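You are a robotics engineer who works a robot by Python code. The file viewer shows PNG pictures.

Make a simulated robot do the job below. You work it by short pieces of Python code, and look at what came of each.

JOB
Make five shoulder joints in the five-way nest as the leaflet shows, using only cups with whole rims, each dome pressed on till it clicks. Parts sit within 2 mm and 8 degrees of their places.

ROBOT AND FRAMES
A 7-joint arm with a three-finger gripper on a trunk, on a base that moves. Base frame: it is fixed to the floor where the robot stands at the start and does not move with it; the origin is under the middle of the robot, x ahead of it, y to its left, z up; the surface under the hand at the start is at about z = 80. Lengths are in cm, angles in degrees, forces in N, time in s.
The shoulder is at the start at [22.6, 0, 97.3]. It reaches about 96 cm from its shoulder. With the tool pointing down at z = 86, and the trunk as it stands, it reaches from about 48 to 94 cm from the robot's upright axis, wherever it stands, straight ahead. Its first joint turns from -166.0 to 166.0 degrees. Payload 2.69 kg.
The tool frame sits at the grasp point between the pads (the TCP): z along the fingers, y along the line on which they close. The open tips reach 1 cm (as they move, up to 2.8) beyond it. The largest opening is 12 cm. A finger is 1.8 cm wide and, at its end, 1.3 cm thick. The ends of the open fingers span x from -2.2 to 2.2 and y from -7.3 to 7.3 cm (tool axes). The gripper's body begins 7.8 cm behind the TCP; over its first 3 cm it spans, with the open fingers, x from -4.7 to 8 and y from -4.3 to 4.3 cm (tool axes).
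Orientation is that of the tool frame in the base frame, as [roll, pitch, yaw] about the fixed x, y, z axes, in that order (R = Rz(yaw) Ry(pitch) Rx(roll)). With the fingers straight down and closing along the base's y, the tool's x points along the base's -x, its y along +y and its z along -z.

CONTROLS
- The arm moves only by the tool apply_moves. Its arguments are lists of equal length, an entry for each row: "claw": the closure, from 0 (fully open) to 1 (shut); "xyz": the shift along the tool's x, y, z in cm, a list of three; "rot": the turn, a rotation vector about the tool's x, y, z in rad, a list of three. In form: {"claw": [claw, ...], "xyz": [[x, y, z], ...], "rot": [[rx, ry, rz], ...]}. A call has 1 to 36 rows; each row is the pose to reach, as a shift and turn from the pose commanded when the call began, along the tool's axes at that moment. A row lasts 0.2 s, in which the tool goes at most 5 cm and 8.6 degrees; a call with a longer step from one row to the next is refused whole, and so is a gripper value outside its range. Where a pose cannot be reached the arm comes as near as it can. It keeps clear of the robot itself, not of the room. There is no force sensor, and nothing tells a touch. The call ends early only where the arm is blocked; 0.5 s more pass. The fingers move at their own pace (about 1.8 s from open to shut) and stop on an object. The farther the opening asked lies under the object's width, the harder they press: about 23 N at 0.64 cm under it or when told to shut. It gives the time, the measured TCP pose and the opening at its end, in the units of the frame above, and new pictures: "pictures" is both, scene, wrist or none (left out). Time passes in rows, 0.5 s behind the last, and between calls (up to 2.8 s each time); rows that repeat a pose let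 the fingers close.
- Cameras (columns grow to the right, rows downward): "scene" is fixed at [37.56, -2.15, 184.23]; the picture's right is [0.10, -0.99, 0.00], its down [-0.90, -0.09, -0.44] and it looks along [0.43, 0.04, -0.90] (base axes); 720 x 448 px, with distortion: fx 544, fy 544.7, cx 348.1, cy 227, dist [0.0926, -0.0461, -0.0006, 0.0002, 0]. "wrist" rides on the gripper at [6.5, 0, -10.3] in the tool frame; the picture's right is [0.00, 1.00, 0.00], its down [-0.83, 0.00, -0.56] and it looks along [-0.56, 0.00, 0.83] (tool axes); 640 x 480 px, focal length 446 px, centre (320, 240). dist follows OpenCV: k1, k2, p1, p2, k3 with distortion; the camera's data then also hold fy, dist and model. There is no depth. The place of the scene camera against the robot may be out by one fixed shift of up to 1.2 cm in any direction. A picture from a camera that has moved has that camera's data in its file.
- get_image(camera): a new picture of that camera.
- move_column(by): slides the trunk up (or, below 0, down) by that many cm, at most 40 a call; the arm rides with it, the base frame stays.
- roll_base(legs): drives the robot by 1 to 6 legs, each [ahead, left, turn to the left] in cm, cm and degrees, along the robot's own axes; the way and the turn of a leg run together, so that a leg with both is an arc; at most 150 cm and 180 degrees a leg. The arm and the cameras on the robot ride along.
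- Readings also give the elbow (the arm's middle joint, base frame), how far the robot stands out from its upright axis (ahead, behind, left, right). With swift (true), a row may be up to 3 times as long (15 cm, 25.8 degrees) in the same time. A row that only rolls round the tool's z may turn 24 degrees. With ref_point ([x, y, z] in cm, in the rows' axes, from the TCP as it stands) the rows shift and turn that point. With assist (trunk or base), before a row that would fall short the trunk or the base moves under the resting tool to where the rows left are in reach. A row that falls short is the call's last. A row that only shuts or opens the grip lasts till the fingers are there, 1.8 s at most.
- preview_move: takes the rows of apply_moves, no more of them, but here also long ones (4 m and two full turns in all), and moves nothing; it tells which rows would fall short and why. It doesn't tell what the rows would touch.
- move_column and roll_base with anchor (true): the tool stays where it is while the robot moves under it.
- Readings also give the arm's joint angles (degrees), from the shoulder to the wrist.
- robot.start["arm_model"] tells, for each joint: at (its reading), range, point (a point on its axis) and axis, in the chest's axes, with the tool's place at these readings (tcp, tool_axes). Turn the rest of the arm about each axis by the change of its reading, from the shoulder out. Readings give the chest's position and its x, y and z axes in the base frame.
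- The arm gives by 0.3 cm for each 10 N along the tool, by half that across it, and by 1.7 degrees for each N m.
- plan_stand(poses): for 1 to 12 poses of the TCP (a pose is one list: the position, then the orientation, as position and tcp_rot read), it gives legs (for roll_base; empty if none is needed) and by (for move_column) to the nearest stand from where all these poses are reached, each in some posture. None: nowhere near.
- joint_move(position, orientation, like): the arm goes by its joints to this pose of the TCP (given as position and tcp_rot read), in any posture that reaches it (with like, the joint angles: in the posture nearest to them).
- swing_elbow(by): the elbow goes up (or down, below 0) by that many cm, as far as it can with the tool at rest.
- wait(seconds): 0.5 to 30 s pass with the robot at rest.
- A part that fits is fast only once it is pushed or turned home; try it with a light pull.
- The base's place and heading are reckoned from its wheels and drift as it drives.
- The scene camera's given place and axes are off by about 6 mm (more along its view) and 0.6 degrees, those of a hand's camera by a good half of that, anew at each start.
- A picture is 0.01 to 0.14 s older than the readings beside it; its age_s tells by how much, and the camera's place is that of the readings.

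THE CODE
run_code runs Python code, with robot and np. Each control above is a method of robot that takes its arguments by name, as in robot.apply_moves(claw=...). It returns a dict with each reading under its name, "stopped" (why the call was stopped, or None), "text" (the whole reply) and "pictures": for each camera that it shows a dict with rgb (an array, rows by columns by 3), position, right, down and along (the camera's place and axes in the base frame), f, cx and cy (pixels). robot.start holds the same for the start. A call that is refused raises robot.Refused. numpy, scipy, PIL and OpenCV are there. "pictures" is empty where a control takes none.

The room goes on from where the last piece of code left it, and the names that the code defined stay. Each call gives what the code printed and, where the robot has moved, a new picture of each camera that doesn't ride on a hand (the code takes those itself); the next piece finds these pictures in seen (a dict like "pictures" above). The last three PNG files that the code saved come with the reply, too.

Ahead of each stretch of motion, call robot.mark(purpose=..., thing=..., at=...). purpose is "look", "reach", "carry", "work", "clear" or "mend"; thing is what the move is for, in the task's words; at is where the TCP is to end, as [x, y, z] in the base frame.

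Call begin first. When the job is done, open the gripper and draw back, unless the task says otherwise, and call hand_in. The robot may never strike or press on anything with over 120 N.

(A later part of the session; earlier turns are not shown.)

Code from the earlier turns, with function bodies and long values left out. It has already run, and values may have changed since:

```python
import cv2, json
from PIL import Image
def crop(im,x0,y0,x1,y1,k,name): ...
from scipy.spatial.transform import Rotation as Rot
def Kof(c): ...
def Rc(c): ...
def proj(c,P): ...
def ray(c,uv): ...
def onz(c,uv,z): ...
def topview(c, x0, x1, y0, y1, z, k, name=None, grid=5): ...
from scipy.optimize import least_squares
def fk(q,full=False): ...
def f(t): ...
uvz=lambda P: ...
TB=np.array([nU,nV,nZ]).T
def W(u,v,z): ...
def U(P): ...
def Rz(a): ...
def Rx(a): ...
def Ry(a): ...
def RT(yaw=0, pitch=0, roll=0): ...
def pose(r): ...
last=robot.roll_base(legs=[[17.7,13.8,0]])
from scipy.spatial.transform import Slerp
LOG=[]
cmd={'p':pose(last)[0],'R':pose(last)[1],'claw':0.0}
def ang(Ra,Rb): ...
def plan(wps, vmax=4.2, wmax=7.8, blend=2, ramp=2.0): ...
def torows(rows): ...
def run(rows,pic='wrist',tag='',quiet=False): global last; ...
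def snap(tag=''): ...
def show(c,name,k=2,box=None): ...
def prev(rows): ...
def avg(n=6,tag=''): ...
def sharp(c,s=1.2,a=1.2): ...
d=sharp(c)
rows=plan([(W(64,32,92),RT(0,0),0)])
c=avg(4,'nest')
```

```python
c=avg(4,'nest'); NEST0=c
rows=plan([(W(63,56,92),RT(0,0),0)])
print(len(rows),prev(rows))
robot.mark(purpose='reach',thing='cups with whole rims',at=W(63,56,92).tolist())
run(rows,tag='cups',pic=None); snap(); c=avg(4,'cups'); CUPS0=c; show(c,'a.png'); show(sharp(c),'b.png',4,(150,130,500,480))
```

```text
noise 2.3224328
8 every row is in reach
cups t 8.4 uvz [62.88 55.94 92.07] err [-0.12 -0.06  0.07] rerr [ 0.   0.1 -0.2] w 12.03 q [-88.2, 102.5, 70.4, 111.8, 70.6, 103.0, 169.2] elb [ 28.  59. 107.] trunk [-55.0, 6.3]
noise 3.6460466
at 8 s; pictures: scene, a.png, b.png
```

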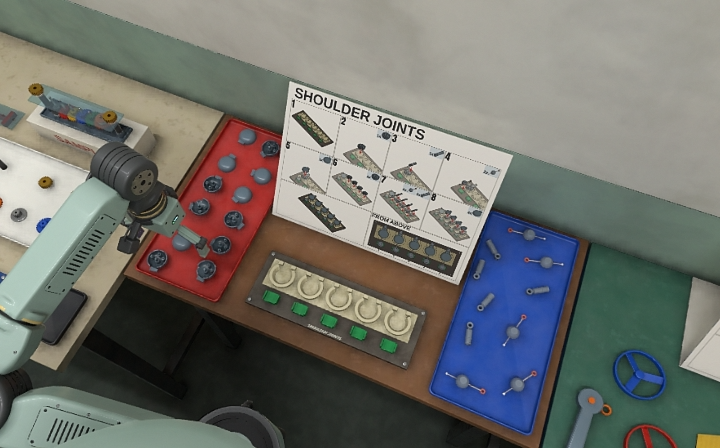

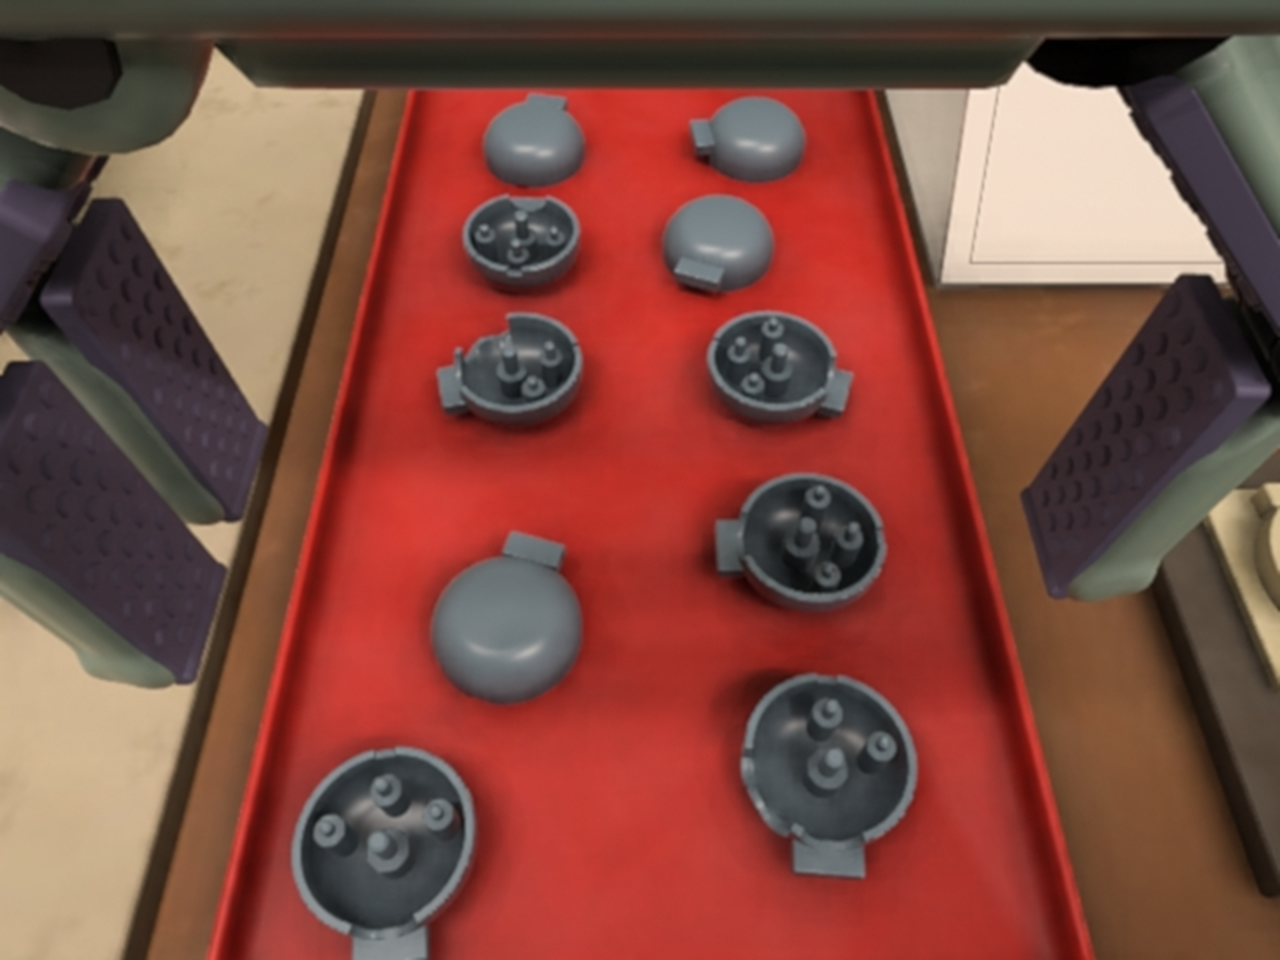

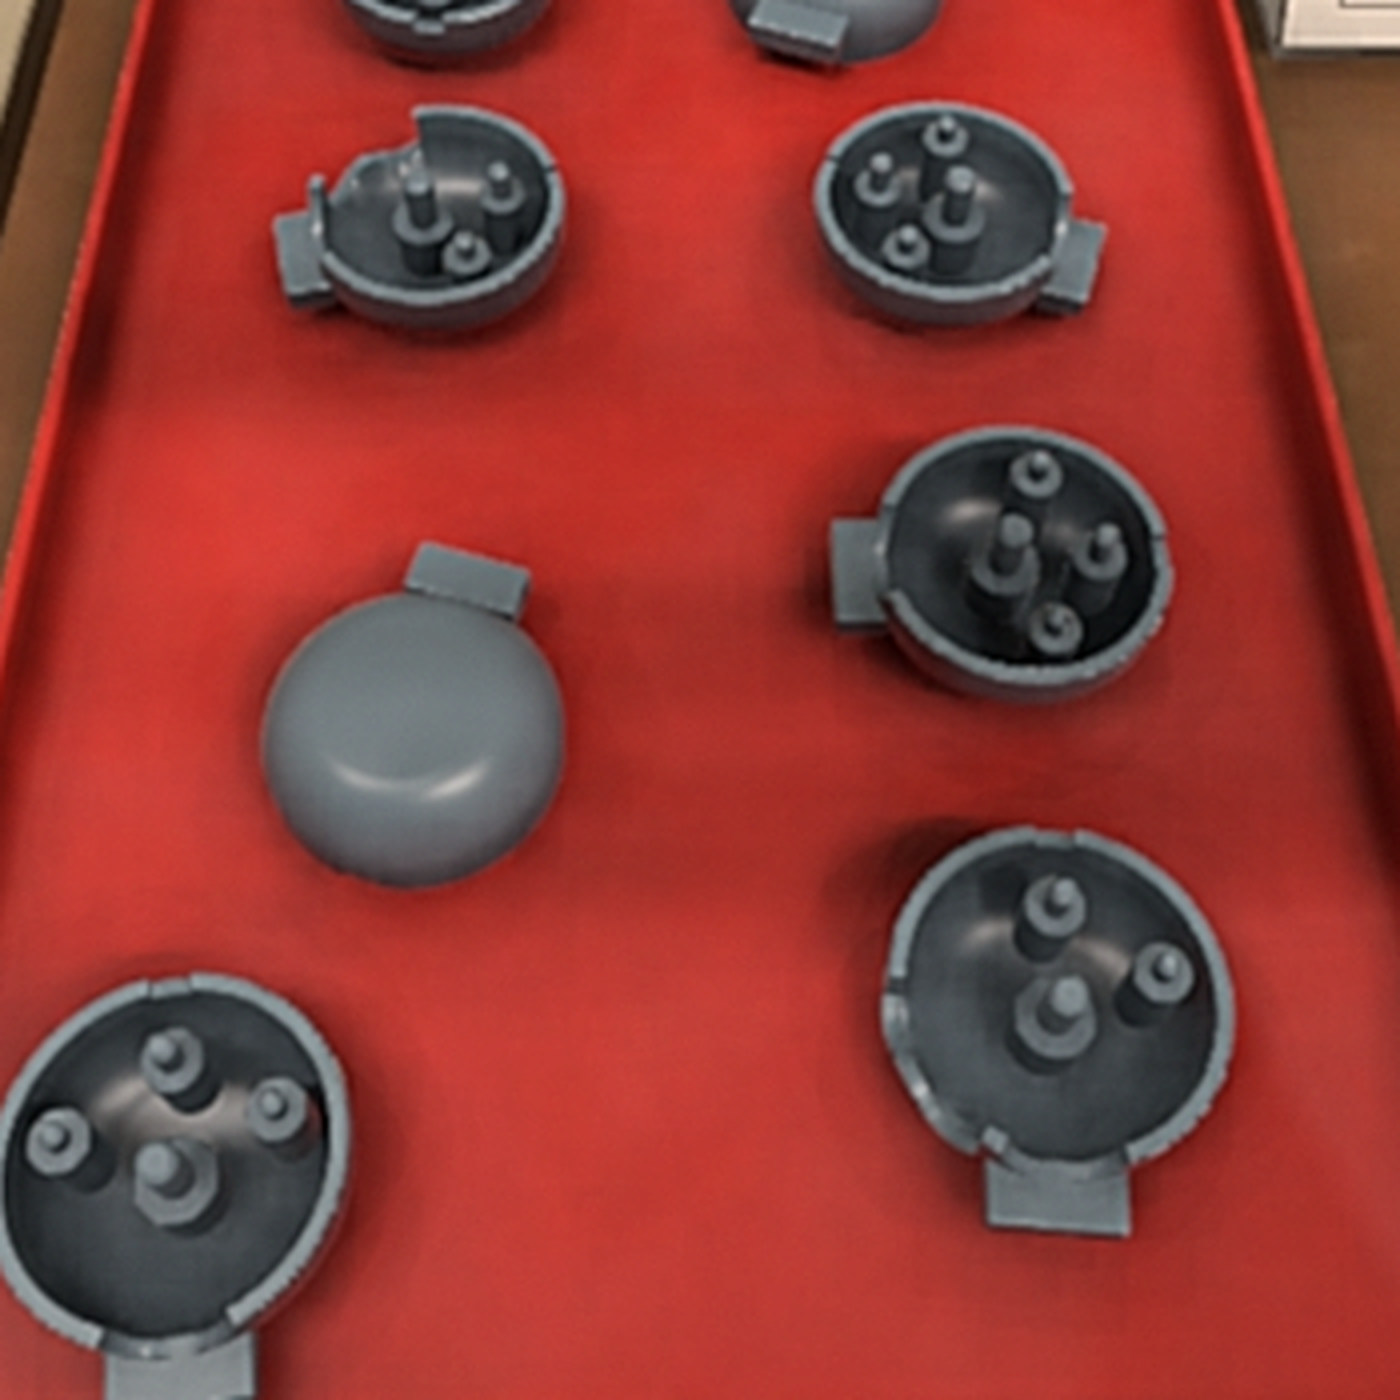

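```python
c=avg(6,'cups'); CUPS0=c
a_=np.arctan2(0.556,0.831)
for c in LOG:
    Rcam=Rc(c)
    print(c['id'],c['tag'],'cam in meas tool',(c['R'].T@(c['position']-c['tcp'])).round(3),'in cmd tool',(c['cmd'][1].T@(c['position']-c['cmd'][0])).round(3),'along meas',(c['R'].T@c['along']).round(4),'cmd',(c['cmd'][1].T@c['along']).round(4),'right meas',(c['R'].T@c['right']).round(4),'cmd',(c['cmd'][1].T@c['right']).round(4),c['age_s'])
print(CUPS0['position'],CUPS0['right'])
show(sharp(CUPS0,1.0,.8),'a.png',9,(350,220,470,300)); show(sharp(CUPS0,1.0,.8),'b.png',9,(135,360,255,480)); show(sharp(CUPS0,1.0,.8),'c.png',7,(210,35,430,160))
```

```text
noise 2.9823654
0 afterbase cam in meas tool [  6.41   -0.131 -10.27 ] in cmd tool [  6.41   -0.131 -10.27 ] along meas [-0.5561  0.0022  0.8311] cmd [-0.5561  0.0022  0.8311] right meas [4.4e-03 1.0e+00 4.0e-04] cmd [4.4e-03 1.0e+00 4.0e-04] 0.016
1 leafR cam in meas tool [  6.407  -0.043 -10.307] in cmd tool [  6.442  -0.025 -10.192] along meas [-0.5558  0.0049  0.8313] cmd [-0.5558  0.0063  0.8313] right meas [ 0.0064  1.     -0.0016] cmd [ 0.0064  1.     -0.0033] 0.029
2 leafR cam in meas tool [  6.407  -0.043 -10.307] in cmd tool [  6.442  -0.025 -10.192] along meas [-0.5558  0.0049  0.8313] cmd [-0.5558  0.0063  0.8313] right meas [ 0.0064  1.     -0.0016] cmd [ 0.0064  1.     -0.0033] 0.029
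3 nest cam in meas tool [  6.601  -0.167 -10.27 ] in cmd tool [  6.585  -0.11  -10.36 ] along meas [-0.5563  0.0011  0.831 ] cmd [-0.5563 -0.0023  0.831 ] right meas [0.0036 1.0001 0.0011] cmd [1.0000e-04 1.0001e+00 2.8000e-03] 0.046
4 nest cam in meas tool [  6.601  -0.167 -10.27 ] in cmd tool [  6.585  -0.11  -10.36 ] along meas [-0.5563  0.0011  0.831 ] cmd [-0.5563 -0.0023  0.831 ] right meas [0.0036 1.0001 0.0011] cmd [1.0000e-04 1.0001e+00 2.8000e-03] 0.046
5  cam in meas tool [  6.32   -0.067 -10.359] in cmd tool [  6.42   -0.105 -10.44 ] along meas [-0.5562  0.0017  0.831 ] cmd [-5.547e-01 -2.000e-04  8.320e-01] right meas [3.9e-03 1.0e+00 6.0e-04] cmd [4.e-04 1.e+00 6.e-04] 0.029
6 cups cam in meas tool [  6.32   -0.067 -10.359] in cmd tool [  6.42   -0.105 -10.44 ] along meas [-0.5562  0.0017  0.831 ] cmd [-5.547e-01 -2.000e-04  8.320e-01] right meas [3.9e-03 1.0e+00 6.0e-04] cmd [4.e-04 1.e+00 6.e-04] 0.029
7 cups cam in meas tool [  6.32   -0.067 -10.359] in cmd tool [  6.42   -0.105 -10.44 ] along meas [-0.5562  0.0017  0.831 ] cmd [-5.547e-01 -2.000e-04  8.320e-01] right meas [3.9e-03 1.0e+00 6.0e-04] cmd [4.e-04 1.e+00 6.e-04] 0.029
[ 70.45  36.91 102.44] [ 2.920e-01  9.564e-01 -6.000e-04]
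at 8 s; pictures: a.png, b.png, c.png
```

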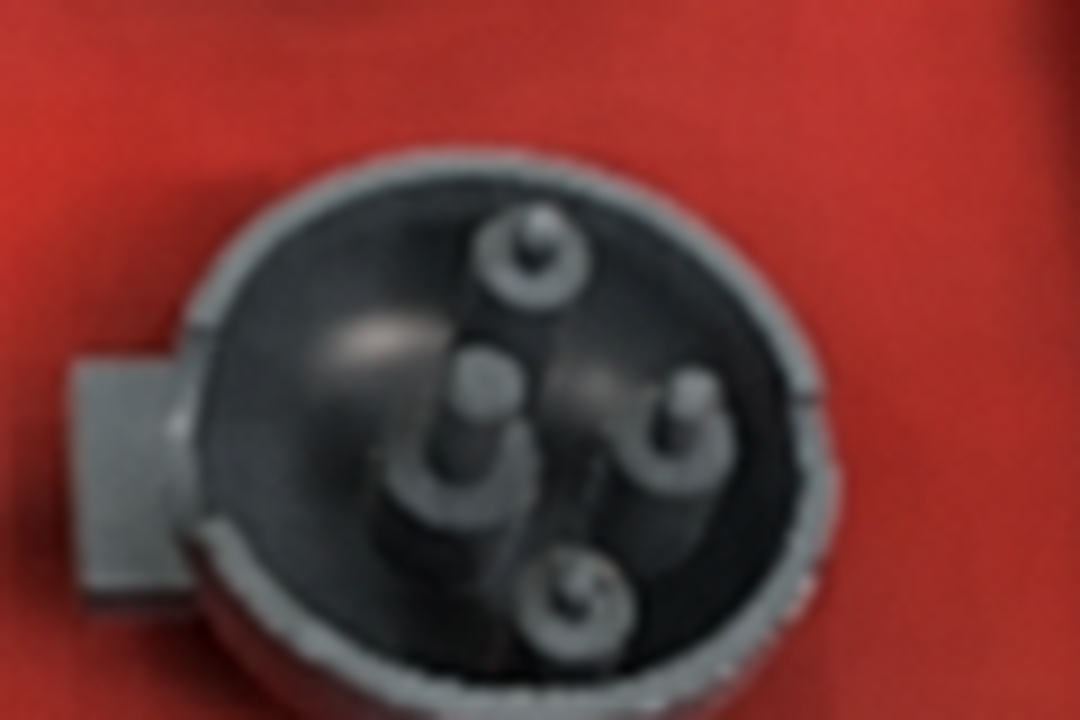

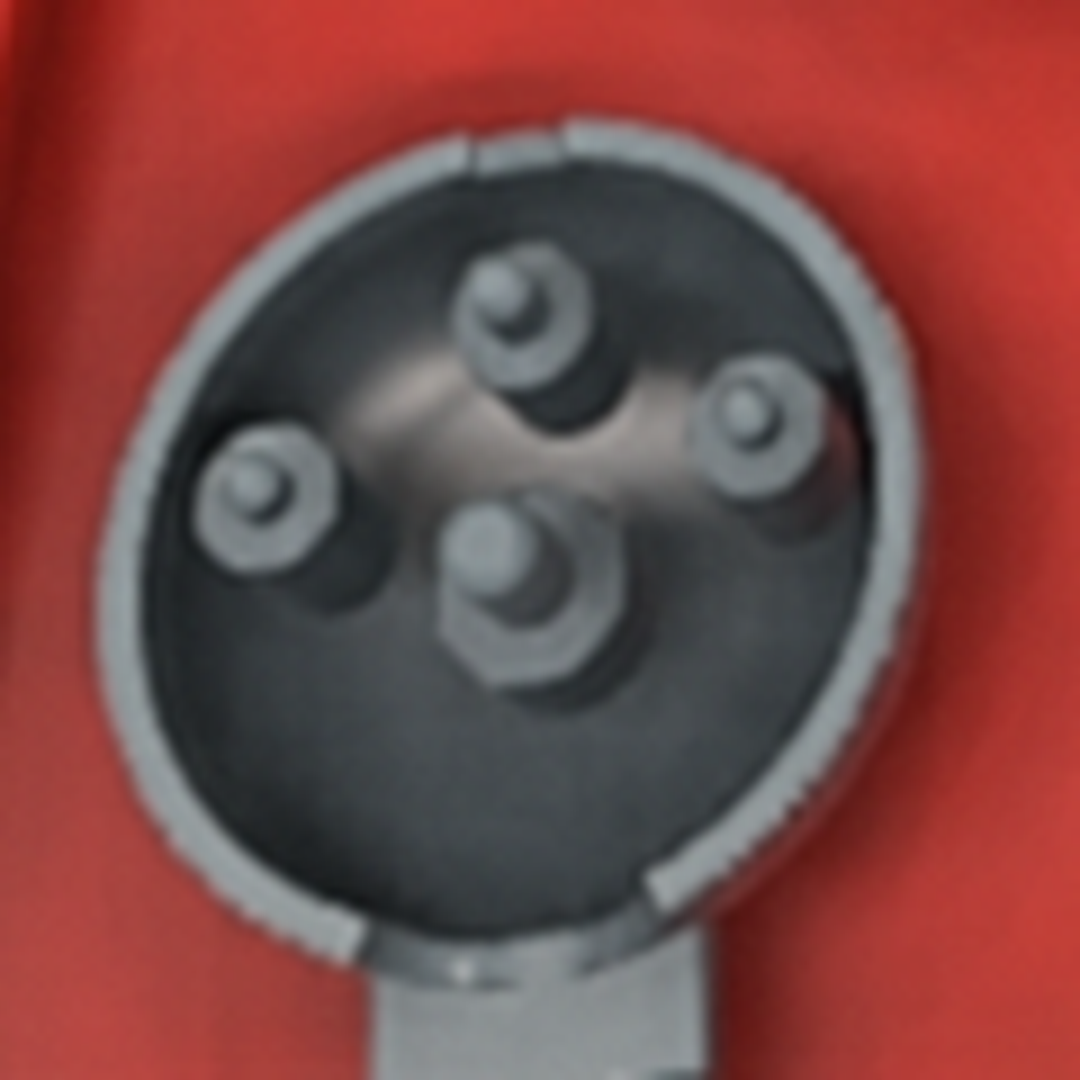

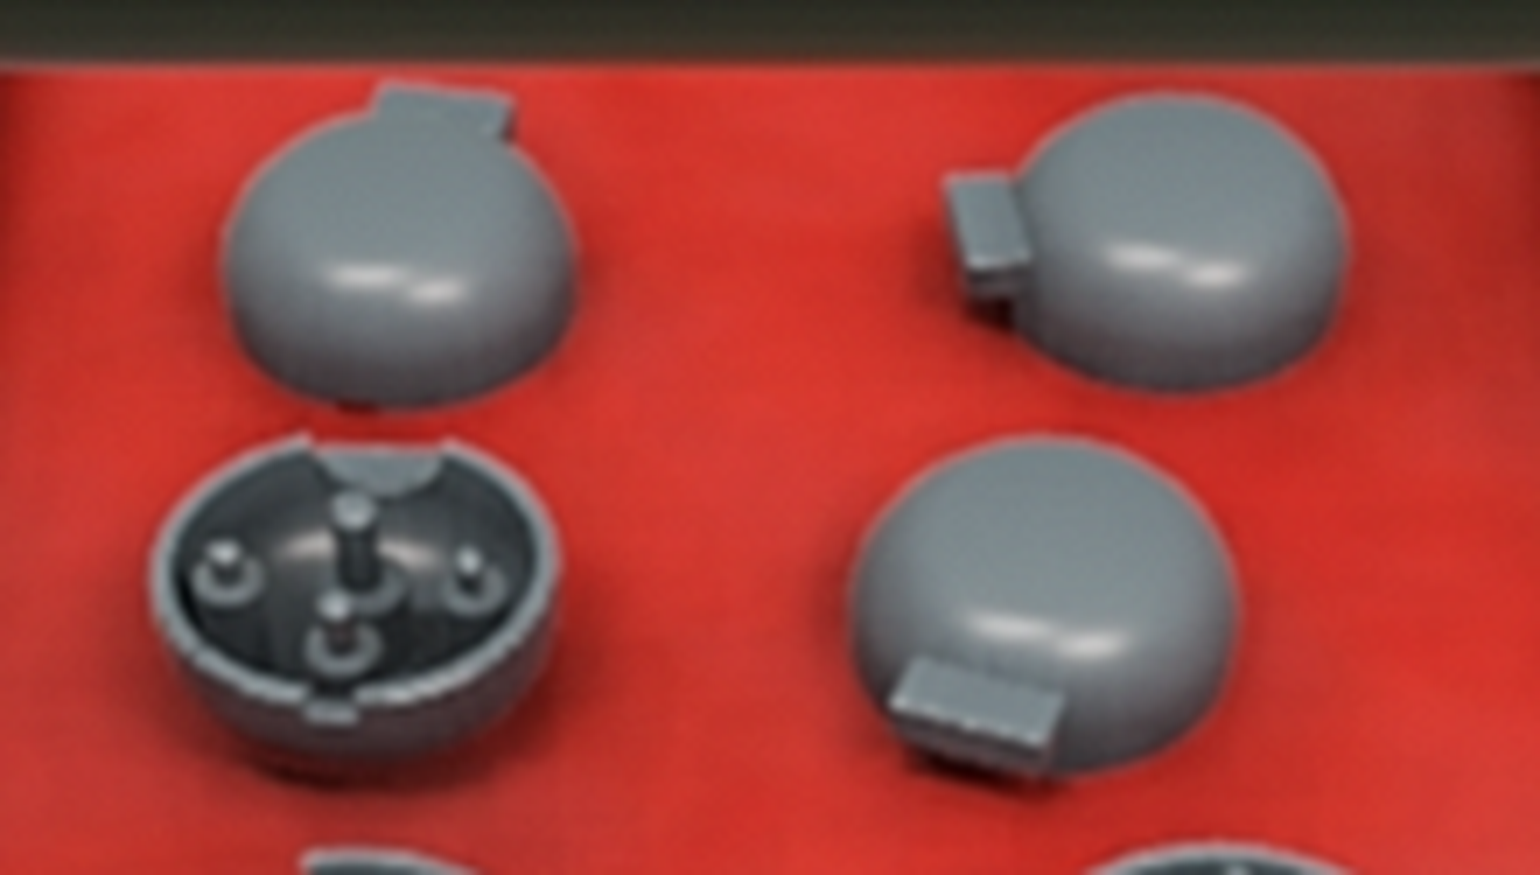

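```python
def tv(c,u0,u1,v0,v1,z,k,name=None,grid=1,lab=True):
    us=u1-(np.arange(int(round((u1-u0)*k)))+.5)/k; vs=v1-(np.arange(int(round((v1-v0)*k)))+.5)/k
    A,B=np.meshgrid(us,vs,indexing='ij'); P=np.stack([A,B,np.full_like(A,z)],-1)@TB.T
    uv=proj(c,P).astype(np.float32)
    im=np.ascontiguousarray(cv2.remap(c['rgb'],uv[...,0],uv[...,1],cv2.INTER_CUBIC))
    if grid:
        for x in np.arange(np.ceil(u0/grid)*grid,u1,grid):
            r=int((u1-x)*k); cv2.putText(im,f'{x:g}',(2,r+4),0,.4,(255,255,0),1)
            for y in np.arange(np.ceil(v0/grid)*grid,v1,grid): cv2.circle(im,(int((v1-y)*k),r),1,(255,255,0),-1)
        for y in np.arange(np.ceil(v0/grid)*grid,v1,grid):
            q=int((v1-y)*k); cv2.putText(im,f'{y:g}',(q-8,12),0,.4,(255,255,0),1)
    if name: Image.fromarray(im).save(name)
    return im
def px(p,k=2,box=(0,0)):  # shown (rotated, scaled) picture -> raw pixel
    p=np.asarray(p,float); q=(p+.5)/k-.5+np.array(box[:2]); return np.array([639,479])-q
def tri(obs):
    A=np.zeros((3,3));b=np.zeros(3)
    for c,uv in obs:
        d=ray(c,uv)[0]; M=np.eye(3)-np.outer(d,d); A+=M; b+=M@c['position']
    P=np.linalg.solve(A,b); return P,[np.round(proj(c,P)-uv,1) for c,uv in obs]
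L0=LOG[0]; LR=LOG[2]
# leaflet corners
for nm,obs in [('leaf BR',[(L0,px((651,346))),(LR,px((914,909)))]),('leaf BL',[(NEST0,px((253,308))),(CUPS0,px((940,286)))]),
   ('peg4 eye',[(L0,px((719,303))),(LR,px((972,819)))]),('rod eye',[(L0,px((908,237))),(LR,px((1121,655)))]),('rod eye2',[(L0,px((833,159))),(LR,px((975,563)))]),
   ('post4L',[(L0,px((291,416))),(NEST0,px((1210,529)))])]:
    P,e=tri(obs); print(nm,U(P).round(2),e)
tv(CUPS0,57,90,47,66,82,36,'a.png'); tv(NEST0,58,74,16,43,82.5,50,'b.png')
```

```text
leaf BR [79.86  3.2  79.87] [array([-0.7,  0.5]), array([ 0.7, -1. ])]
leaf BL [79.66 45.23 79.92] [array([0.2, 1.5]), array([ 0.1, -1.4])]
peg4 eye [82.8   0.59 80.77] [array([-0.8,  0.7]), array([ 0.8, -1.1])]
rod eye [90.02 -7.65 81.07] [array([-0.9,  0.9]), array([ 0.8, -1.1])]
rod eye2 [95.31 -2.77 80.97] [array([-0.6,  0.7]), array([ 0.5, -0.8])]
post4L [69.6  16.52 81.78] [array([ 0. , -0.1]), array([0. , 0.2])]
at 8 s; pictures: a.png, b.png
```

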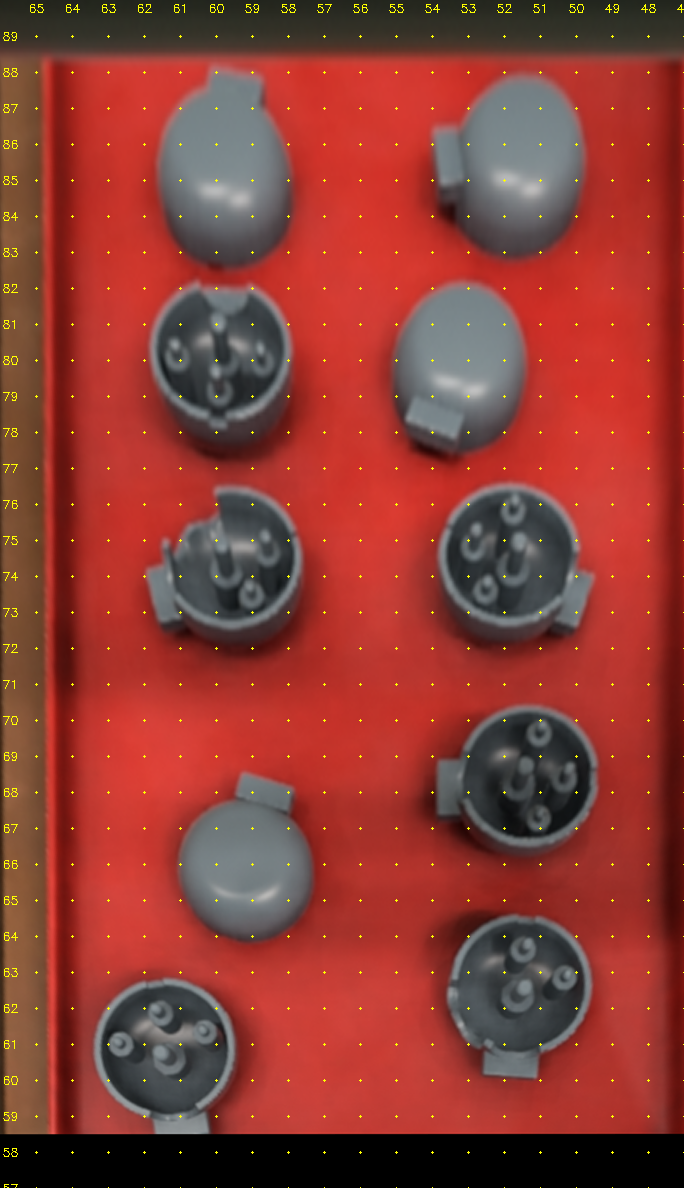

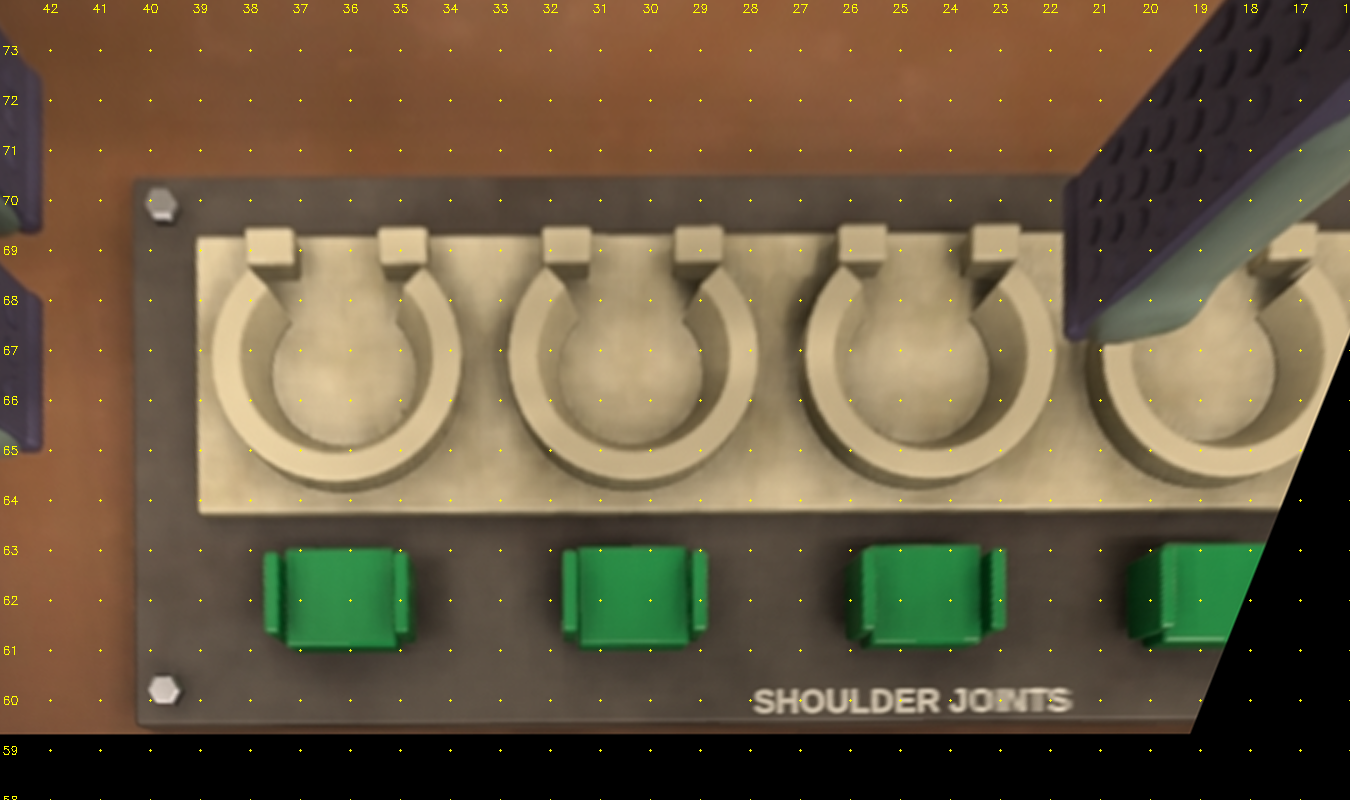

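```python
rows=plan([(W(68.4,51.35,88),RT(94,0),0.52)])
print(len(rows),prev(rows))
robot.mark(purpose='reach',thing='cup 1 (whole rim)',at=W(68.4,51.35,83.5).tolist())
run(rows,tag='c3hover',pic=None); c=avg(4,'c3hover'); show(c,'a.png')
```

```text
15 every row is in reach
c3hover t 11.9 uvz [68.42 51.39 87.99] err [ 0.02  0.04 -0.01] rerr [ 0.09  0.11 -0.1 ] w 5.73 q [-80.5, 109.1, 80.7, 112.8, 68.9, 90.9, 69.0] elb [ 33.  59. 110.] trunk [-55.0, 6.3]
noise 3.6150398
at 12 s; pictures: scene, a.png
```

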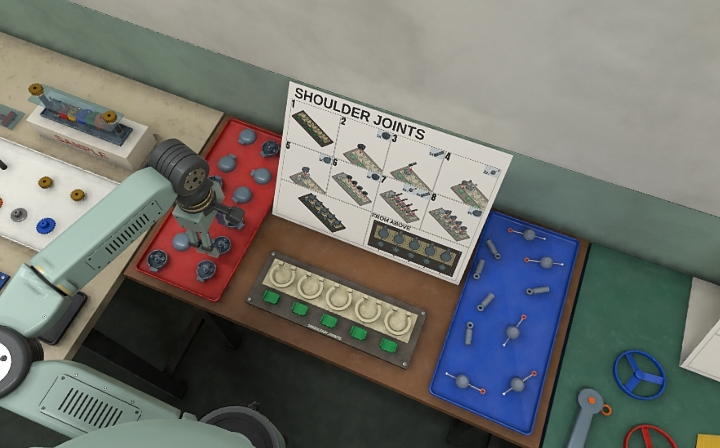

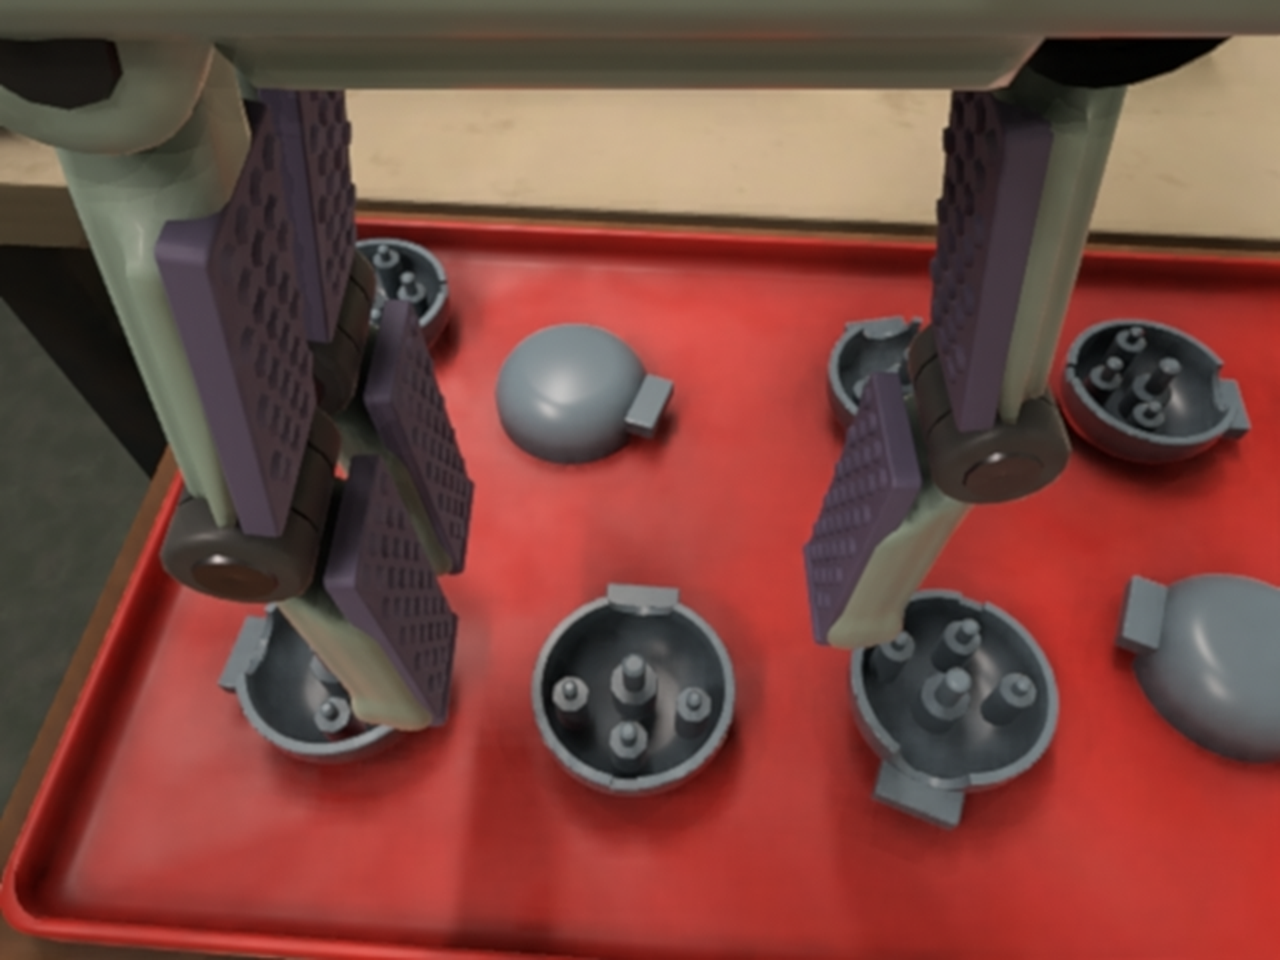

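```python
from scipy.ndimage import map_coordinates, gaussian_filter1d
H3=avg(6,'c3hover')
# mount correction: true camera = given camera moved by MC (rotvec deg, shift cm; in tool-like axes)
aa=np.radians(33.79)
RCT=np.array([[0,1,0],[-np.cos(aa),0,-np.sin(aa)],[-np.sin(aa),0,np.cos(aa)]])  # rows: right, down, along in tool axes
CT=np.array([6.5,0,-10.3])
MC=np.zeros(6)
def hand(c):  # hand pose implied by the given camera pose
    Rh=Rc(c).T@RCT; return np.array(c['position'])-Rh@CT,Rh
def cam(c,mc=None,hp=None):
    mc=MC if mc is None else mc
    p,Rh=hand(c) if hp is None else hp
    Rm=(Rh@Rot.from_rotvec(np.radians(mc[:3])).as_matrix()@RCT.T).T
    d=dict(c); d.update(position=p+Rh@(CT+mc[3:6]),right=Rm[0],down=Rm[1],along=Rm[2]); return d
def chan(c,kind):
    im=c['rgb'].astype(np.float32)
    return {'G':im[...,1],'L':im.mean(2),'R':im[...,0],'B':im[...,2],'red':im[...,0]-(im[...,1]+im[...,2])/2,'blue':im[...,2]-im[...,0],'green':im[...,1]-(im[...,0]+im[...,2])/2,
            'nred':100*(im[...,0]-(im[...,1]+im[...,2])/2)/(im.sum(2)/3+15)}[kind]
def findedge(I,uv,n,pol,s=3.,thr=3.):
    ds=np.arange(-s-1,s+1.01,.25); tt=np.c_[-n[:,1],n[:,0]]
    pr=0
    for o in (-1,0,1):
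        pts=uv[:,None,:]+ds[None,:,None]*n[:,None,:]+o*.8*tt[:,None,:]
        pr=pr+map_coordinates(I,[pts[...,1],pts[...,0]],order=3,mode='nearest')/3
    g=gaussian_filter1d(pr,1.5,axis=1,order=1)*4
    g=np.abs(g) if pol==0 else g*pol
    gi=g[:,4:-4]; k=gi.argmax(1)+4; i=np.arange(len(k))
    a,b,cc=g[i,k-1],g[i,k],g[i,k+1]; den=a-2*b+cc; off=np.where(den<-1e-9,.5*(a-cc)/np.minimum(den,-1e-9),0)
    ok=(b>thr)&(b>=a)&(b>=cc)&(uv[:,0]>2)&(uv[:,0]<637)&(uv[:,1]>2)&(uv[:,1]<434)
    return uv+(ds[k]+off*.25)[:,None]*n,ok,b
def efit(model,x0,free=None,iters=(4,3,2,1.5),prior=None,fs=.4,verbose=True):
    # model(x)-> list of curves dict(c=camera, P=Nx3 world ordered points, out=Nx3 outward dirs, ch, pol, [b px bias], [T tangents])
    x=np.array(x0,float); free=np.arange(len(x)) if free is None else np.array(free); cache={}
    for s in iters:
        M=[]
        for cv in model(x):
            c=cv['c']; key=(id(c['rgb']),cv['ch'])
            if key not in cache: cache[key]=chan(c,cv['ch'])
            uv=proj(c,cv['P']); t=proj(c,cv['P']+.01*cv['T'])-uv; n=np.c_[-t[:,1],t[:,0]]; n/=np.linalg.norm(n,axis=1,keepdims=True)+1e-12
            o=proj(c,cv['P']+.01*cv['out'])-uv; n*=np.sign((n*o).sum(1)+1e-12)[:,None]
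            m,ok,st=findedge(cache[key],uv+n*cv.get('b',0),n,cv['pol'],s,cv.get('thr',3.))
            if 'mask' in cv: ok&=cv['mask'](uv)
            M.append((m,n,ok))
        def res(y,pr=True):
            xx=x.copy(); xx[free]=y
            r=[(((proj(cv['c'],cv['P'])-m)*n).sum(1)+cv.get('b',0))[ok] for cv,(m,n,ok) in zip(model(xx),M)]
            if prior is not None and pr: r.append(np.atleast_1d(prior(xx)))
            return np.concatenate(r)
        sol=least_squares(res,x[free],loss='cauchy',f_scale=max(fs,s/4),x_scale='jac'); x[free]=sol.x
    r=res(sol.x,False)
    try: sd=np.sqrt(np.diag(np.linalg.pinv(sol.jac.T@sol.jac)))*np.median(np.abs(r))*1.5
    except Exception: sd=None
    if verbose: print('n',len(r),'of',sum(len(m[2]) for m in M),'med',np.median(np.abs(r)).round(3),'inl',(np.abs(r)<.7).mean().round(2))
    efit.sd=sd; efit.M=M
    return x
def circ(c,ctr,r,a0,a1,n,ch,pol,Rm=np.eye(3),**kw):
    a=np.radians(np.linspace(a0,a1,n)); o=np.c_[np.cos(a),np.sin(a),0*a]@Rm.T; T=np.c_[-np.sin(a),np.cos(a),0*a]@Rm.T
    return dict(c=c,P=(np.array(ctr)+r*o)@TB.T,out=o@TB.T,T=T@TB.T,ch=ch,pol=pol,**kw)
def line(c,A,B,out,n,ch,pol,**kw):
    A=np.array(A,float);B=np.array(B,float); t=np.linspace(0,1,n)[:,None]
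    return dict(c=c,P=(A+(B-A)*t)@TB.T,out=np.tile(TB@np.array(out,float),(n,1)),T=np.tile(TB@((B-A)/np.linalg.norm(B-A)),(n,1)),ch=ch,pol=pol,**kw)
def overlay(c,curves,name,box=None,k=5,pts=None,pad=15):
    uvs=[np.array([639,479])-proj(cv['c'],cv['P']) for cv in curves if cv['c']['rgb'] is c['rgb']]
    if pts is not None: uvs.append(np.array([639,479])-np.atleast_2d(pts))
    allp=np.vstack(uvs)
    if box is None:
        lo=np.maximum(allp.min(0)-pad,0).astype(int); hi=np.minimum(allp.max(0)+pad,[640,480]).astype(int); box=(lo[0],lo[1],hi[0],hi[1]); k=min(1100/(hi-lo).max(),10); k=int(k)
    im=np.ascontiguousarray(c['rgb'][::-1,::-1][box[1]:box[3],box[0]:box[2]]); im=cv2.resize(im,None,fx=k,fy=k,interpolation=cv2.INTER_CUBIC)
    for p in allp:
        q=(p-np.array(box[:2])+.5)*k-.5; cv2.circle(im,(int(round(q[0]*16)),int(round(q[1]*16))),20,(255,255,0),-1,cv2.LINE_AA,4)
    if name: Image.fromarray(im).save(name)
    return im
def rim(c,ctr,yaw,Rm_=1.86,w=.09,b=0.,Rt=np.eye(3)):
    cs=[]
    for a0,a1 in ((28,168),(192,332)):
        cs.append(circ(c,ctr,Rm_+w,yaw+a0,yaw+a1,30,'G',-1,Rt,b=b)); cs.append(circ(c,ctr,Rm_-w,yaw+a0,yaw+a1,30,'G',1,Rt,b=-b))
    return cs
cups={'c1':[60.85,61.45,193],'c3':[68.4,51.35,92],'c4':[74.6,51.9,-108],'c6':[80.25,59.9,-5]}
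for c,names in ((CUPS0,['c1','c3','c4','c6']),(H3,['c3','c4','c6'])):
    for nm in names:
        u,v,y=cups[nm]
        x=efit(lambda x: rim(cam(c),x[:3],y,1.86,x[3]),[u,v,82,.09],iters=(7,5,3,2,1.5))
        print(c['tag'],nm,x.round(3),efit.sd.round(3))
tv(H3,62,84,47,64,82,50,'a.png')
```

```text
noise 2.1042852
n 120 of 120 med 0.068 inl 0.98
cups c1 [60.877 61.434 81.991  0.096] [0.001 0.002 0.005 0.   ]
n 120 of 120 med 0.086 inl 1.0
cups c3 [68.439 51.333 82.026  0.109] [0.005 0.003 0.009 0.001]
n 120 of 120 med 0.06 inl 1.0
cups c4 [74.546 51.859 82.062  0.114] [0.007 0.002 0.008 0.001]
n 120 of 120 med 0.101 inl 1.0
cups c6 [80.237 59.861 82.057  0.118] [0.016 0.003 0.014 0.001]
n 120 of 120 med 0.112 inl 0.99
c3hover c3 [68.303 51.162 81.734  0.095] [0.001 0.003 0.007 0.001]
n 99 of 120 med 0.126 inl 0.99
c3hover c4 [74.447 51.661 81.789  0.098] [0.004 0.004 0.009 0.001]
n 119 of 120 med 0.095 inl 0.97
c3hover c6 [80.134 59.671 81.778  0.109] [0.006 0.008 0.008 0.001]
at 12 s; pictures: a.png
```

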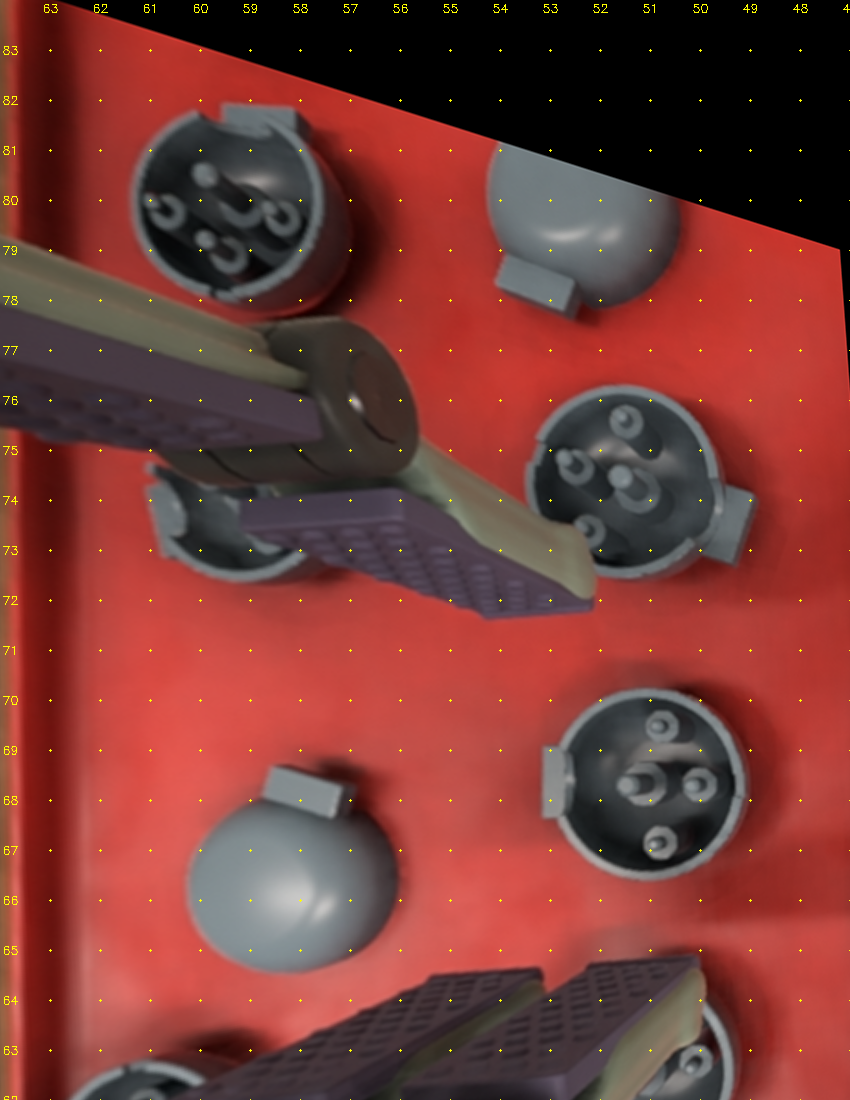

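```python
def rv(R): return np.degrees(U(Rot.from_matrix(R).as_rotvec())).round(2)
for c in [LOG[0],LR,NEST0,CUPS0,H3]:
    p,Rh=hand(c); pf,Rf=fk(c['q']); pf=pf+np.array([29.84,13.75,97.3])
    print(c['tag'],'cam-cmd',U(p-c['cmd'][0]).round(2),rv(Rh@c['cmd'][1].T),'| meas-cmd',U(c['tcp']-c['cmd'][0]).round(2),rv(c['R']@c['cmd'][1].T),'| fk-cmd',U(pf-c['cmd'][0]).round(2),rv(Rf@c['cmd'][1].T))
print(last['text']); print(robot.get_image(camera='wrist')['text']); print(robot.get_image(camera='wrist')['taken'])
show(sharp(H3,1,.7),'a.png',7,(140,140,260,375)); show(sharp(H3,1,.7),'b.png',7,(385,170,505,335))
```

```text
afterbase cam-cmd [ 0.12 -0.08 -0.03] [-0.02 -0.    0.26] | meas-cmd [0. 0. 0.] [0. 0. 0.] | fk-cmd [0.06 0.04 0.03] [-0.05  0.05  0.03]
leafR cam-cmd [ 0.07  0.05 -0.1 ] [0.11 0.03 0.4 ] | meas-cmd [-0.01  0.04 -0.12] [ 0.1  -0.    0.02] | fk-cmd [ 0.06  0.1  -0.08] [ 0.13 -0.01  0.14]
nest cam-cmd [-0.08 -0.14  0.06] [-0.16 -0.01  0.01] | meas-cmd [0.02 0.02 0.09] [-0.1  0.  -0.2] | fk-cmd [0.01 0.05 0.07] [-0.01  0.05 -0.13]
cups cam-cmd [ 0.06 -0.11  0.13] [-0.03  0.1   0.02] | meas-cmd [-0.12 -0.06  0.07] [ 0.   0.1 -0.2] | fk-cmd [-0.08 -0.04 -0.1 ] [-0.05  0.09 -0.19]
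c3hover cam-cmd [ 0.01  0.03 -0.08] [0.12 0.16 0.16] | meas-cmd [ 0.02  0.04 -0.01] [ 0.09  0.11 -0.1 ] | fk-cmd [ 0.04  0.1  -0.15] [ 0.08  0.08 -0.01]
t: 11.9
position: [80.46, 29.14, 87.99]
tcp_rot: [179.9, 0.1, -103.1]
width: 5.73
joint angles: [-80.5, 109.1, 80.7, 112.8, 68.9, 90.9, 69.0]
elbow: [48.65, 46.57, 109.68]
joints allow a turn about the tool's z of: [100.0, -40.0]
trunk travel left (down, up): [-55.0, 6.3]
robot x, y, heading: [16.99, 13.72, -0.2]
stands out: [68.3, 30.6, 40.4, 30.6]
chest position: [29.84, 13.85, 97.35]
chest axes: [[1.0, -0.001, 0.0], [0.001, 1.0, 0.0], [0.0, 0.0, 1.0]]
taken
at 12 s; pictures: a.png, b.png
```

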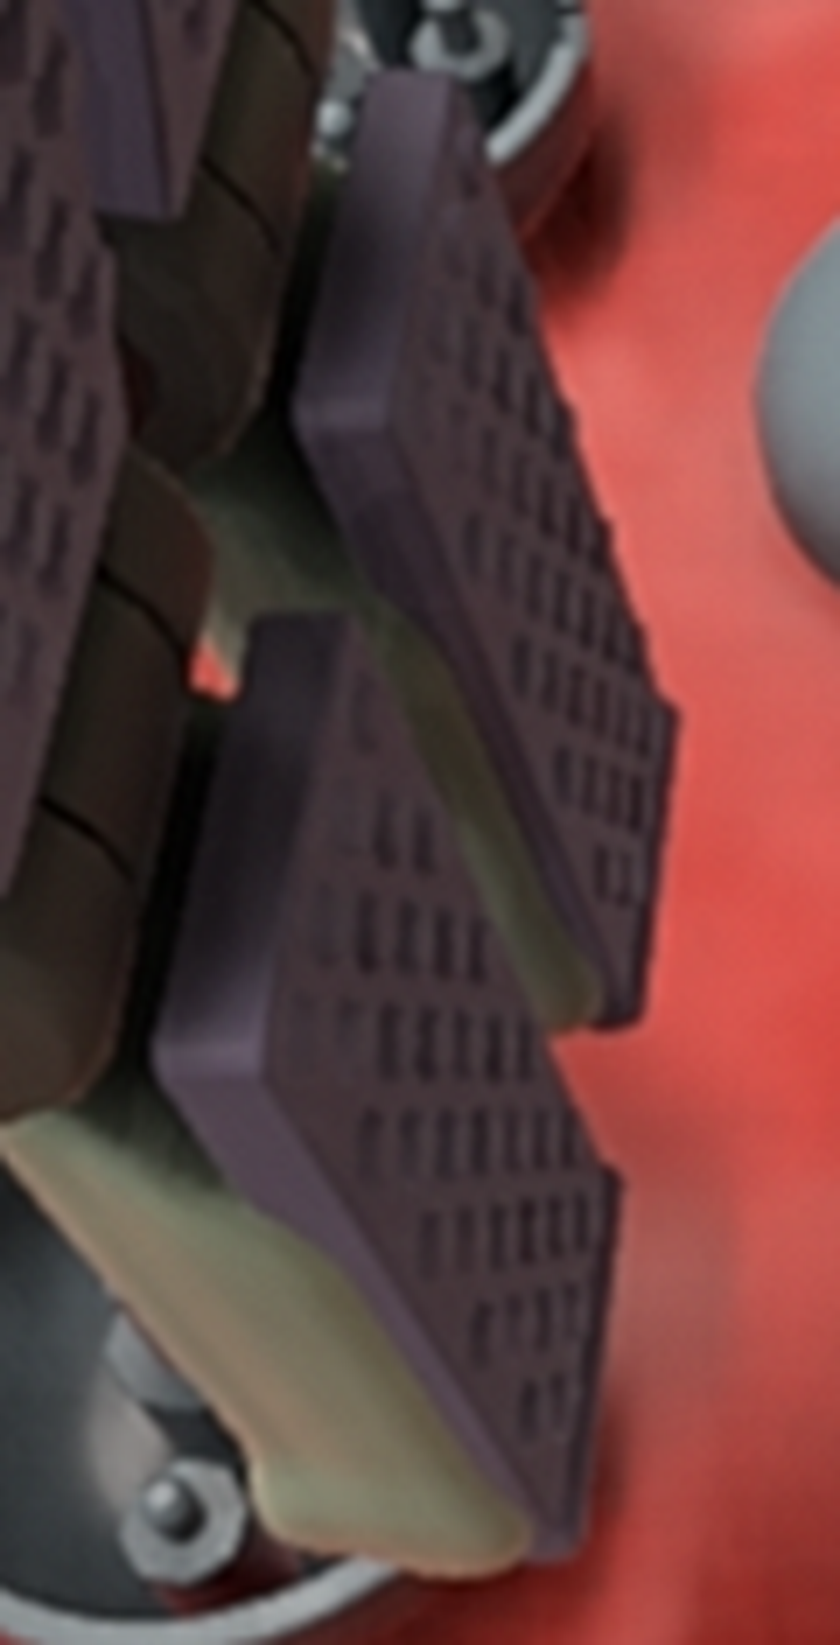

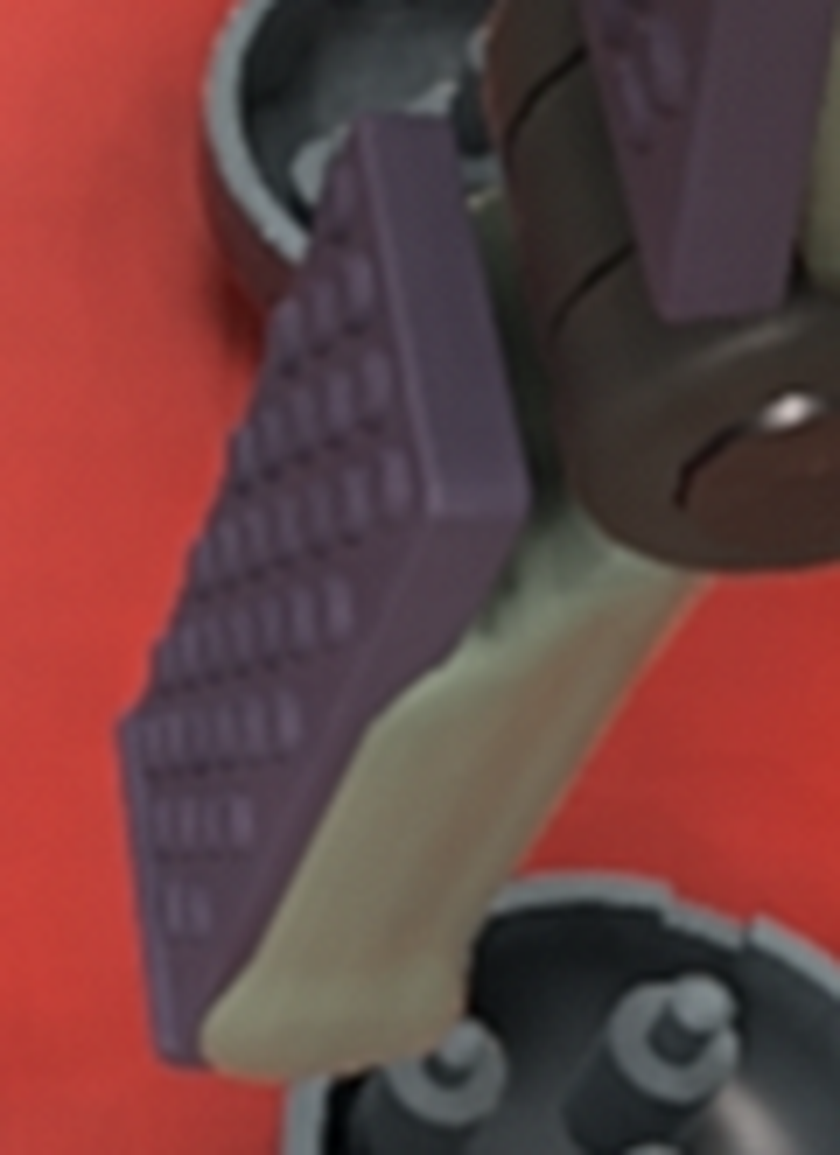

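```python
def gam(c,g=.6):
    d=dict(c); d['rgb']=(255*(c['rgb']/255.)**g).astype(np.uint8); return d
show(gam(sharp(NEST0,1,.7)),'a.png',6,(0,90,150,350)); show(gam(sharp(LR,1,.7)),'b.png',7,(495,125,640,310))
for y in (94+60,94+100,94+160,94+200):
    print(y,prev([(cmd['p'],RT(a,0),.52) for a in np.linspace(94,y,10)[1:]]))
```

```text
154 every row is in reach
194 every row is in reach
254 every row is in reach
294 would fall short: row 9 (row 9: joint 6, 7 at its end (1 is at the shoulder); short by 0.1 cm and 50.0 degrees; another posture of the arm reaches the last pose; with assist the robot looks for a place from which the rows are in reach)
at 12 s; pictures: scene, a.png, b.png
```

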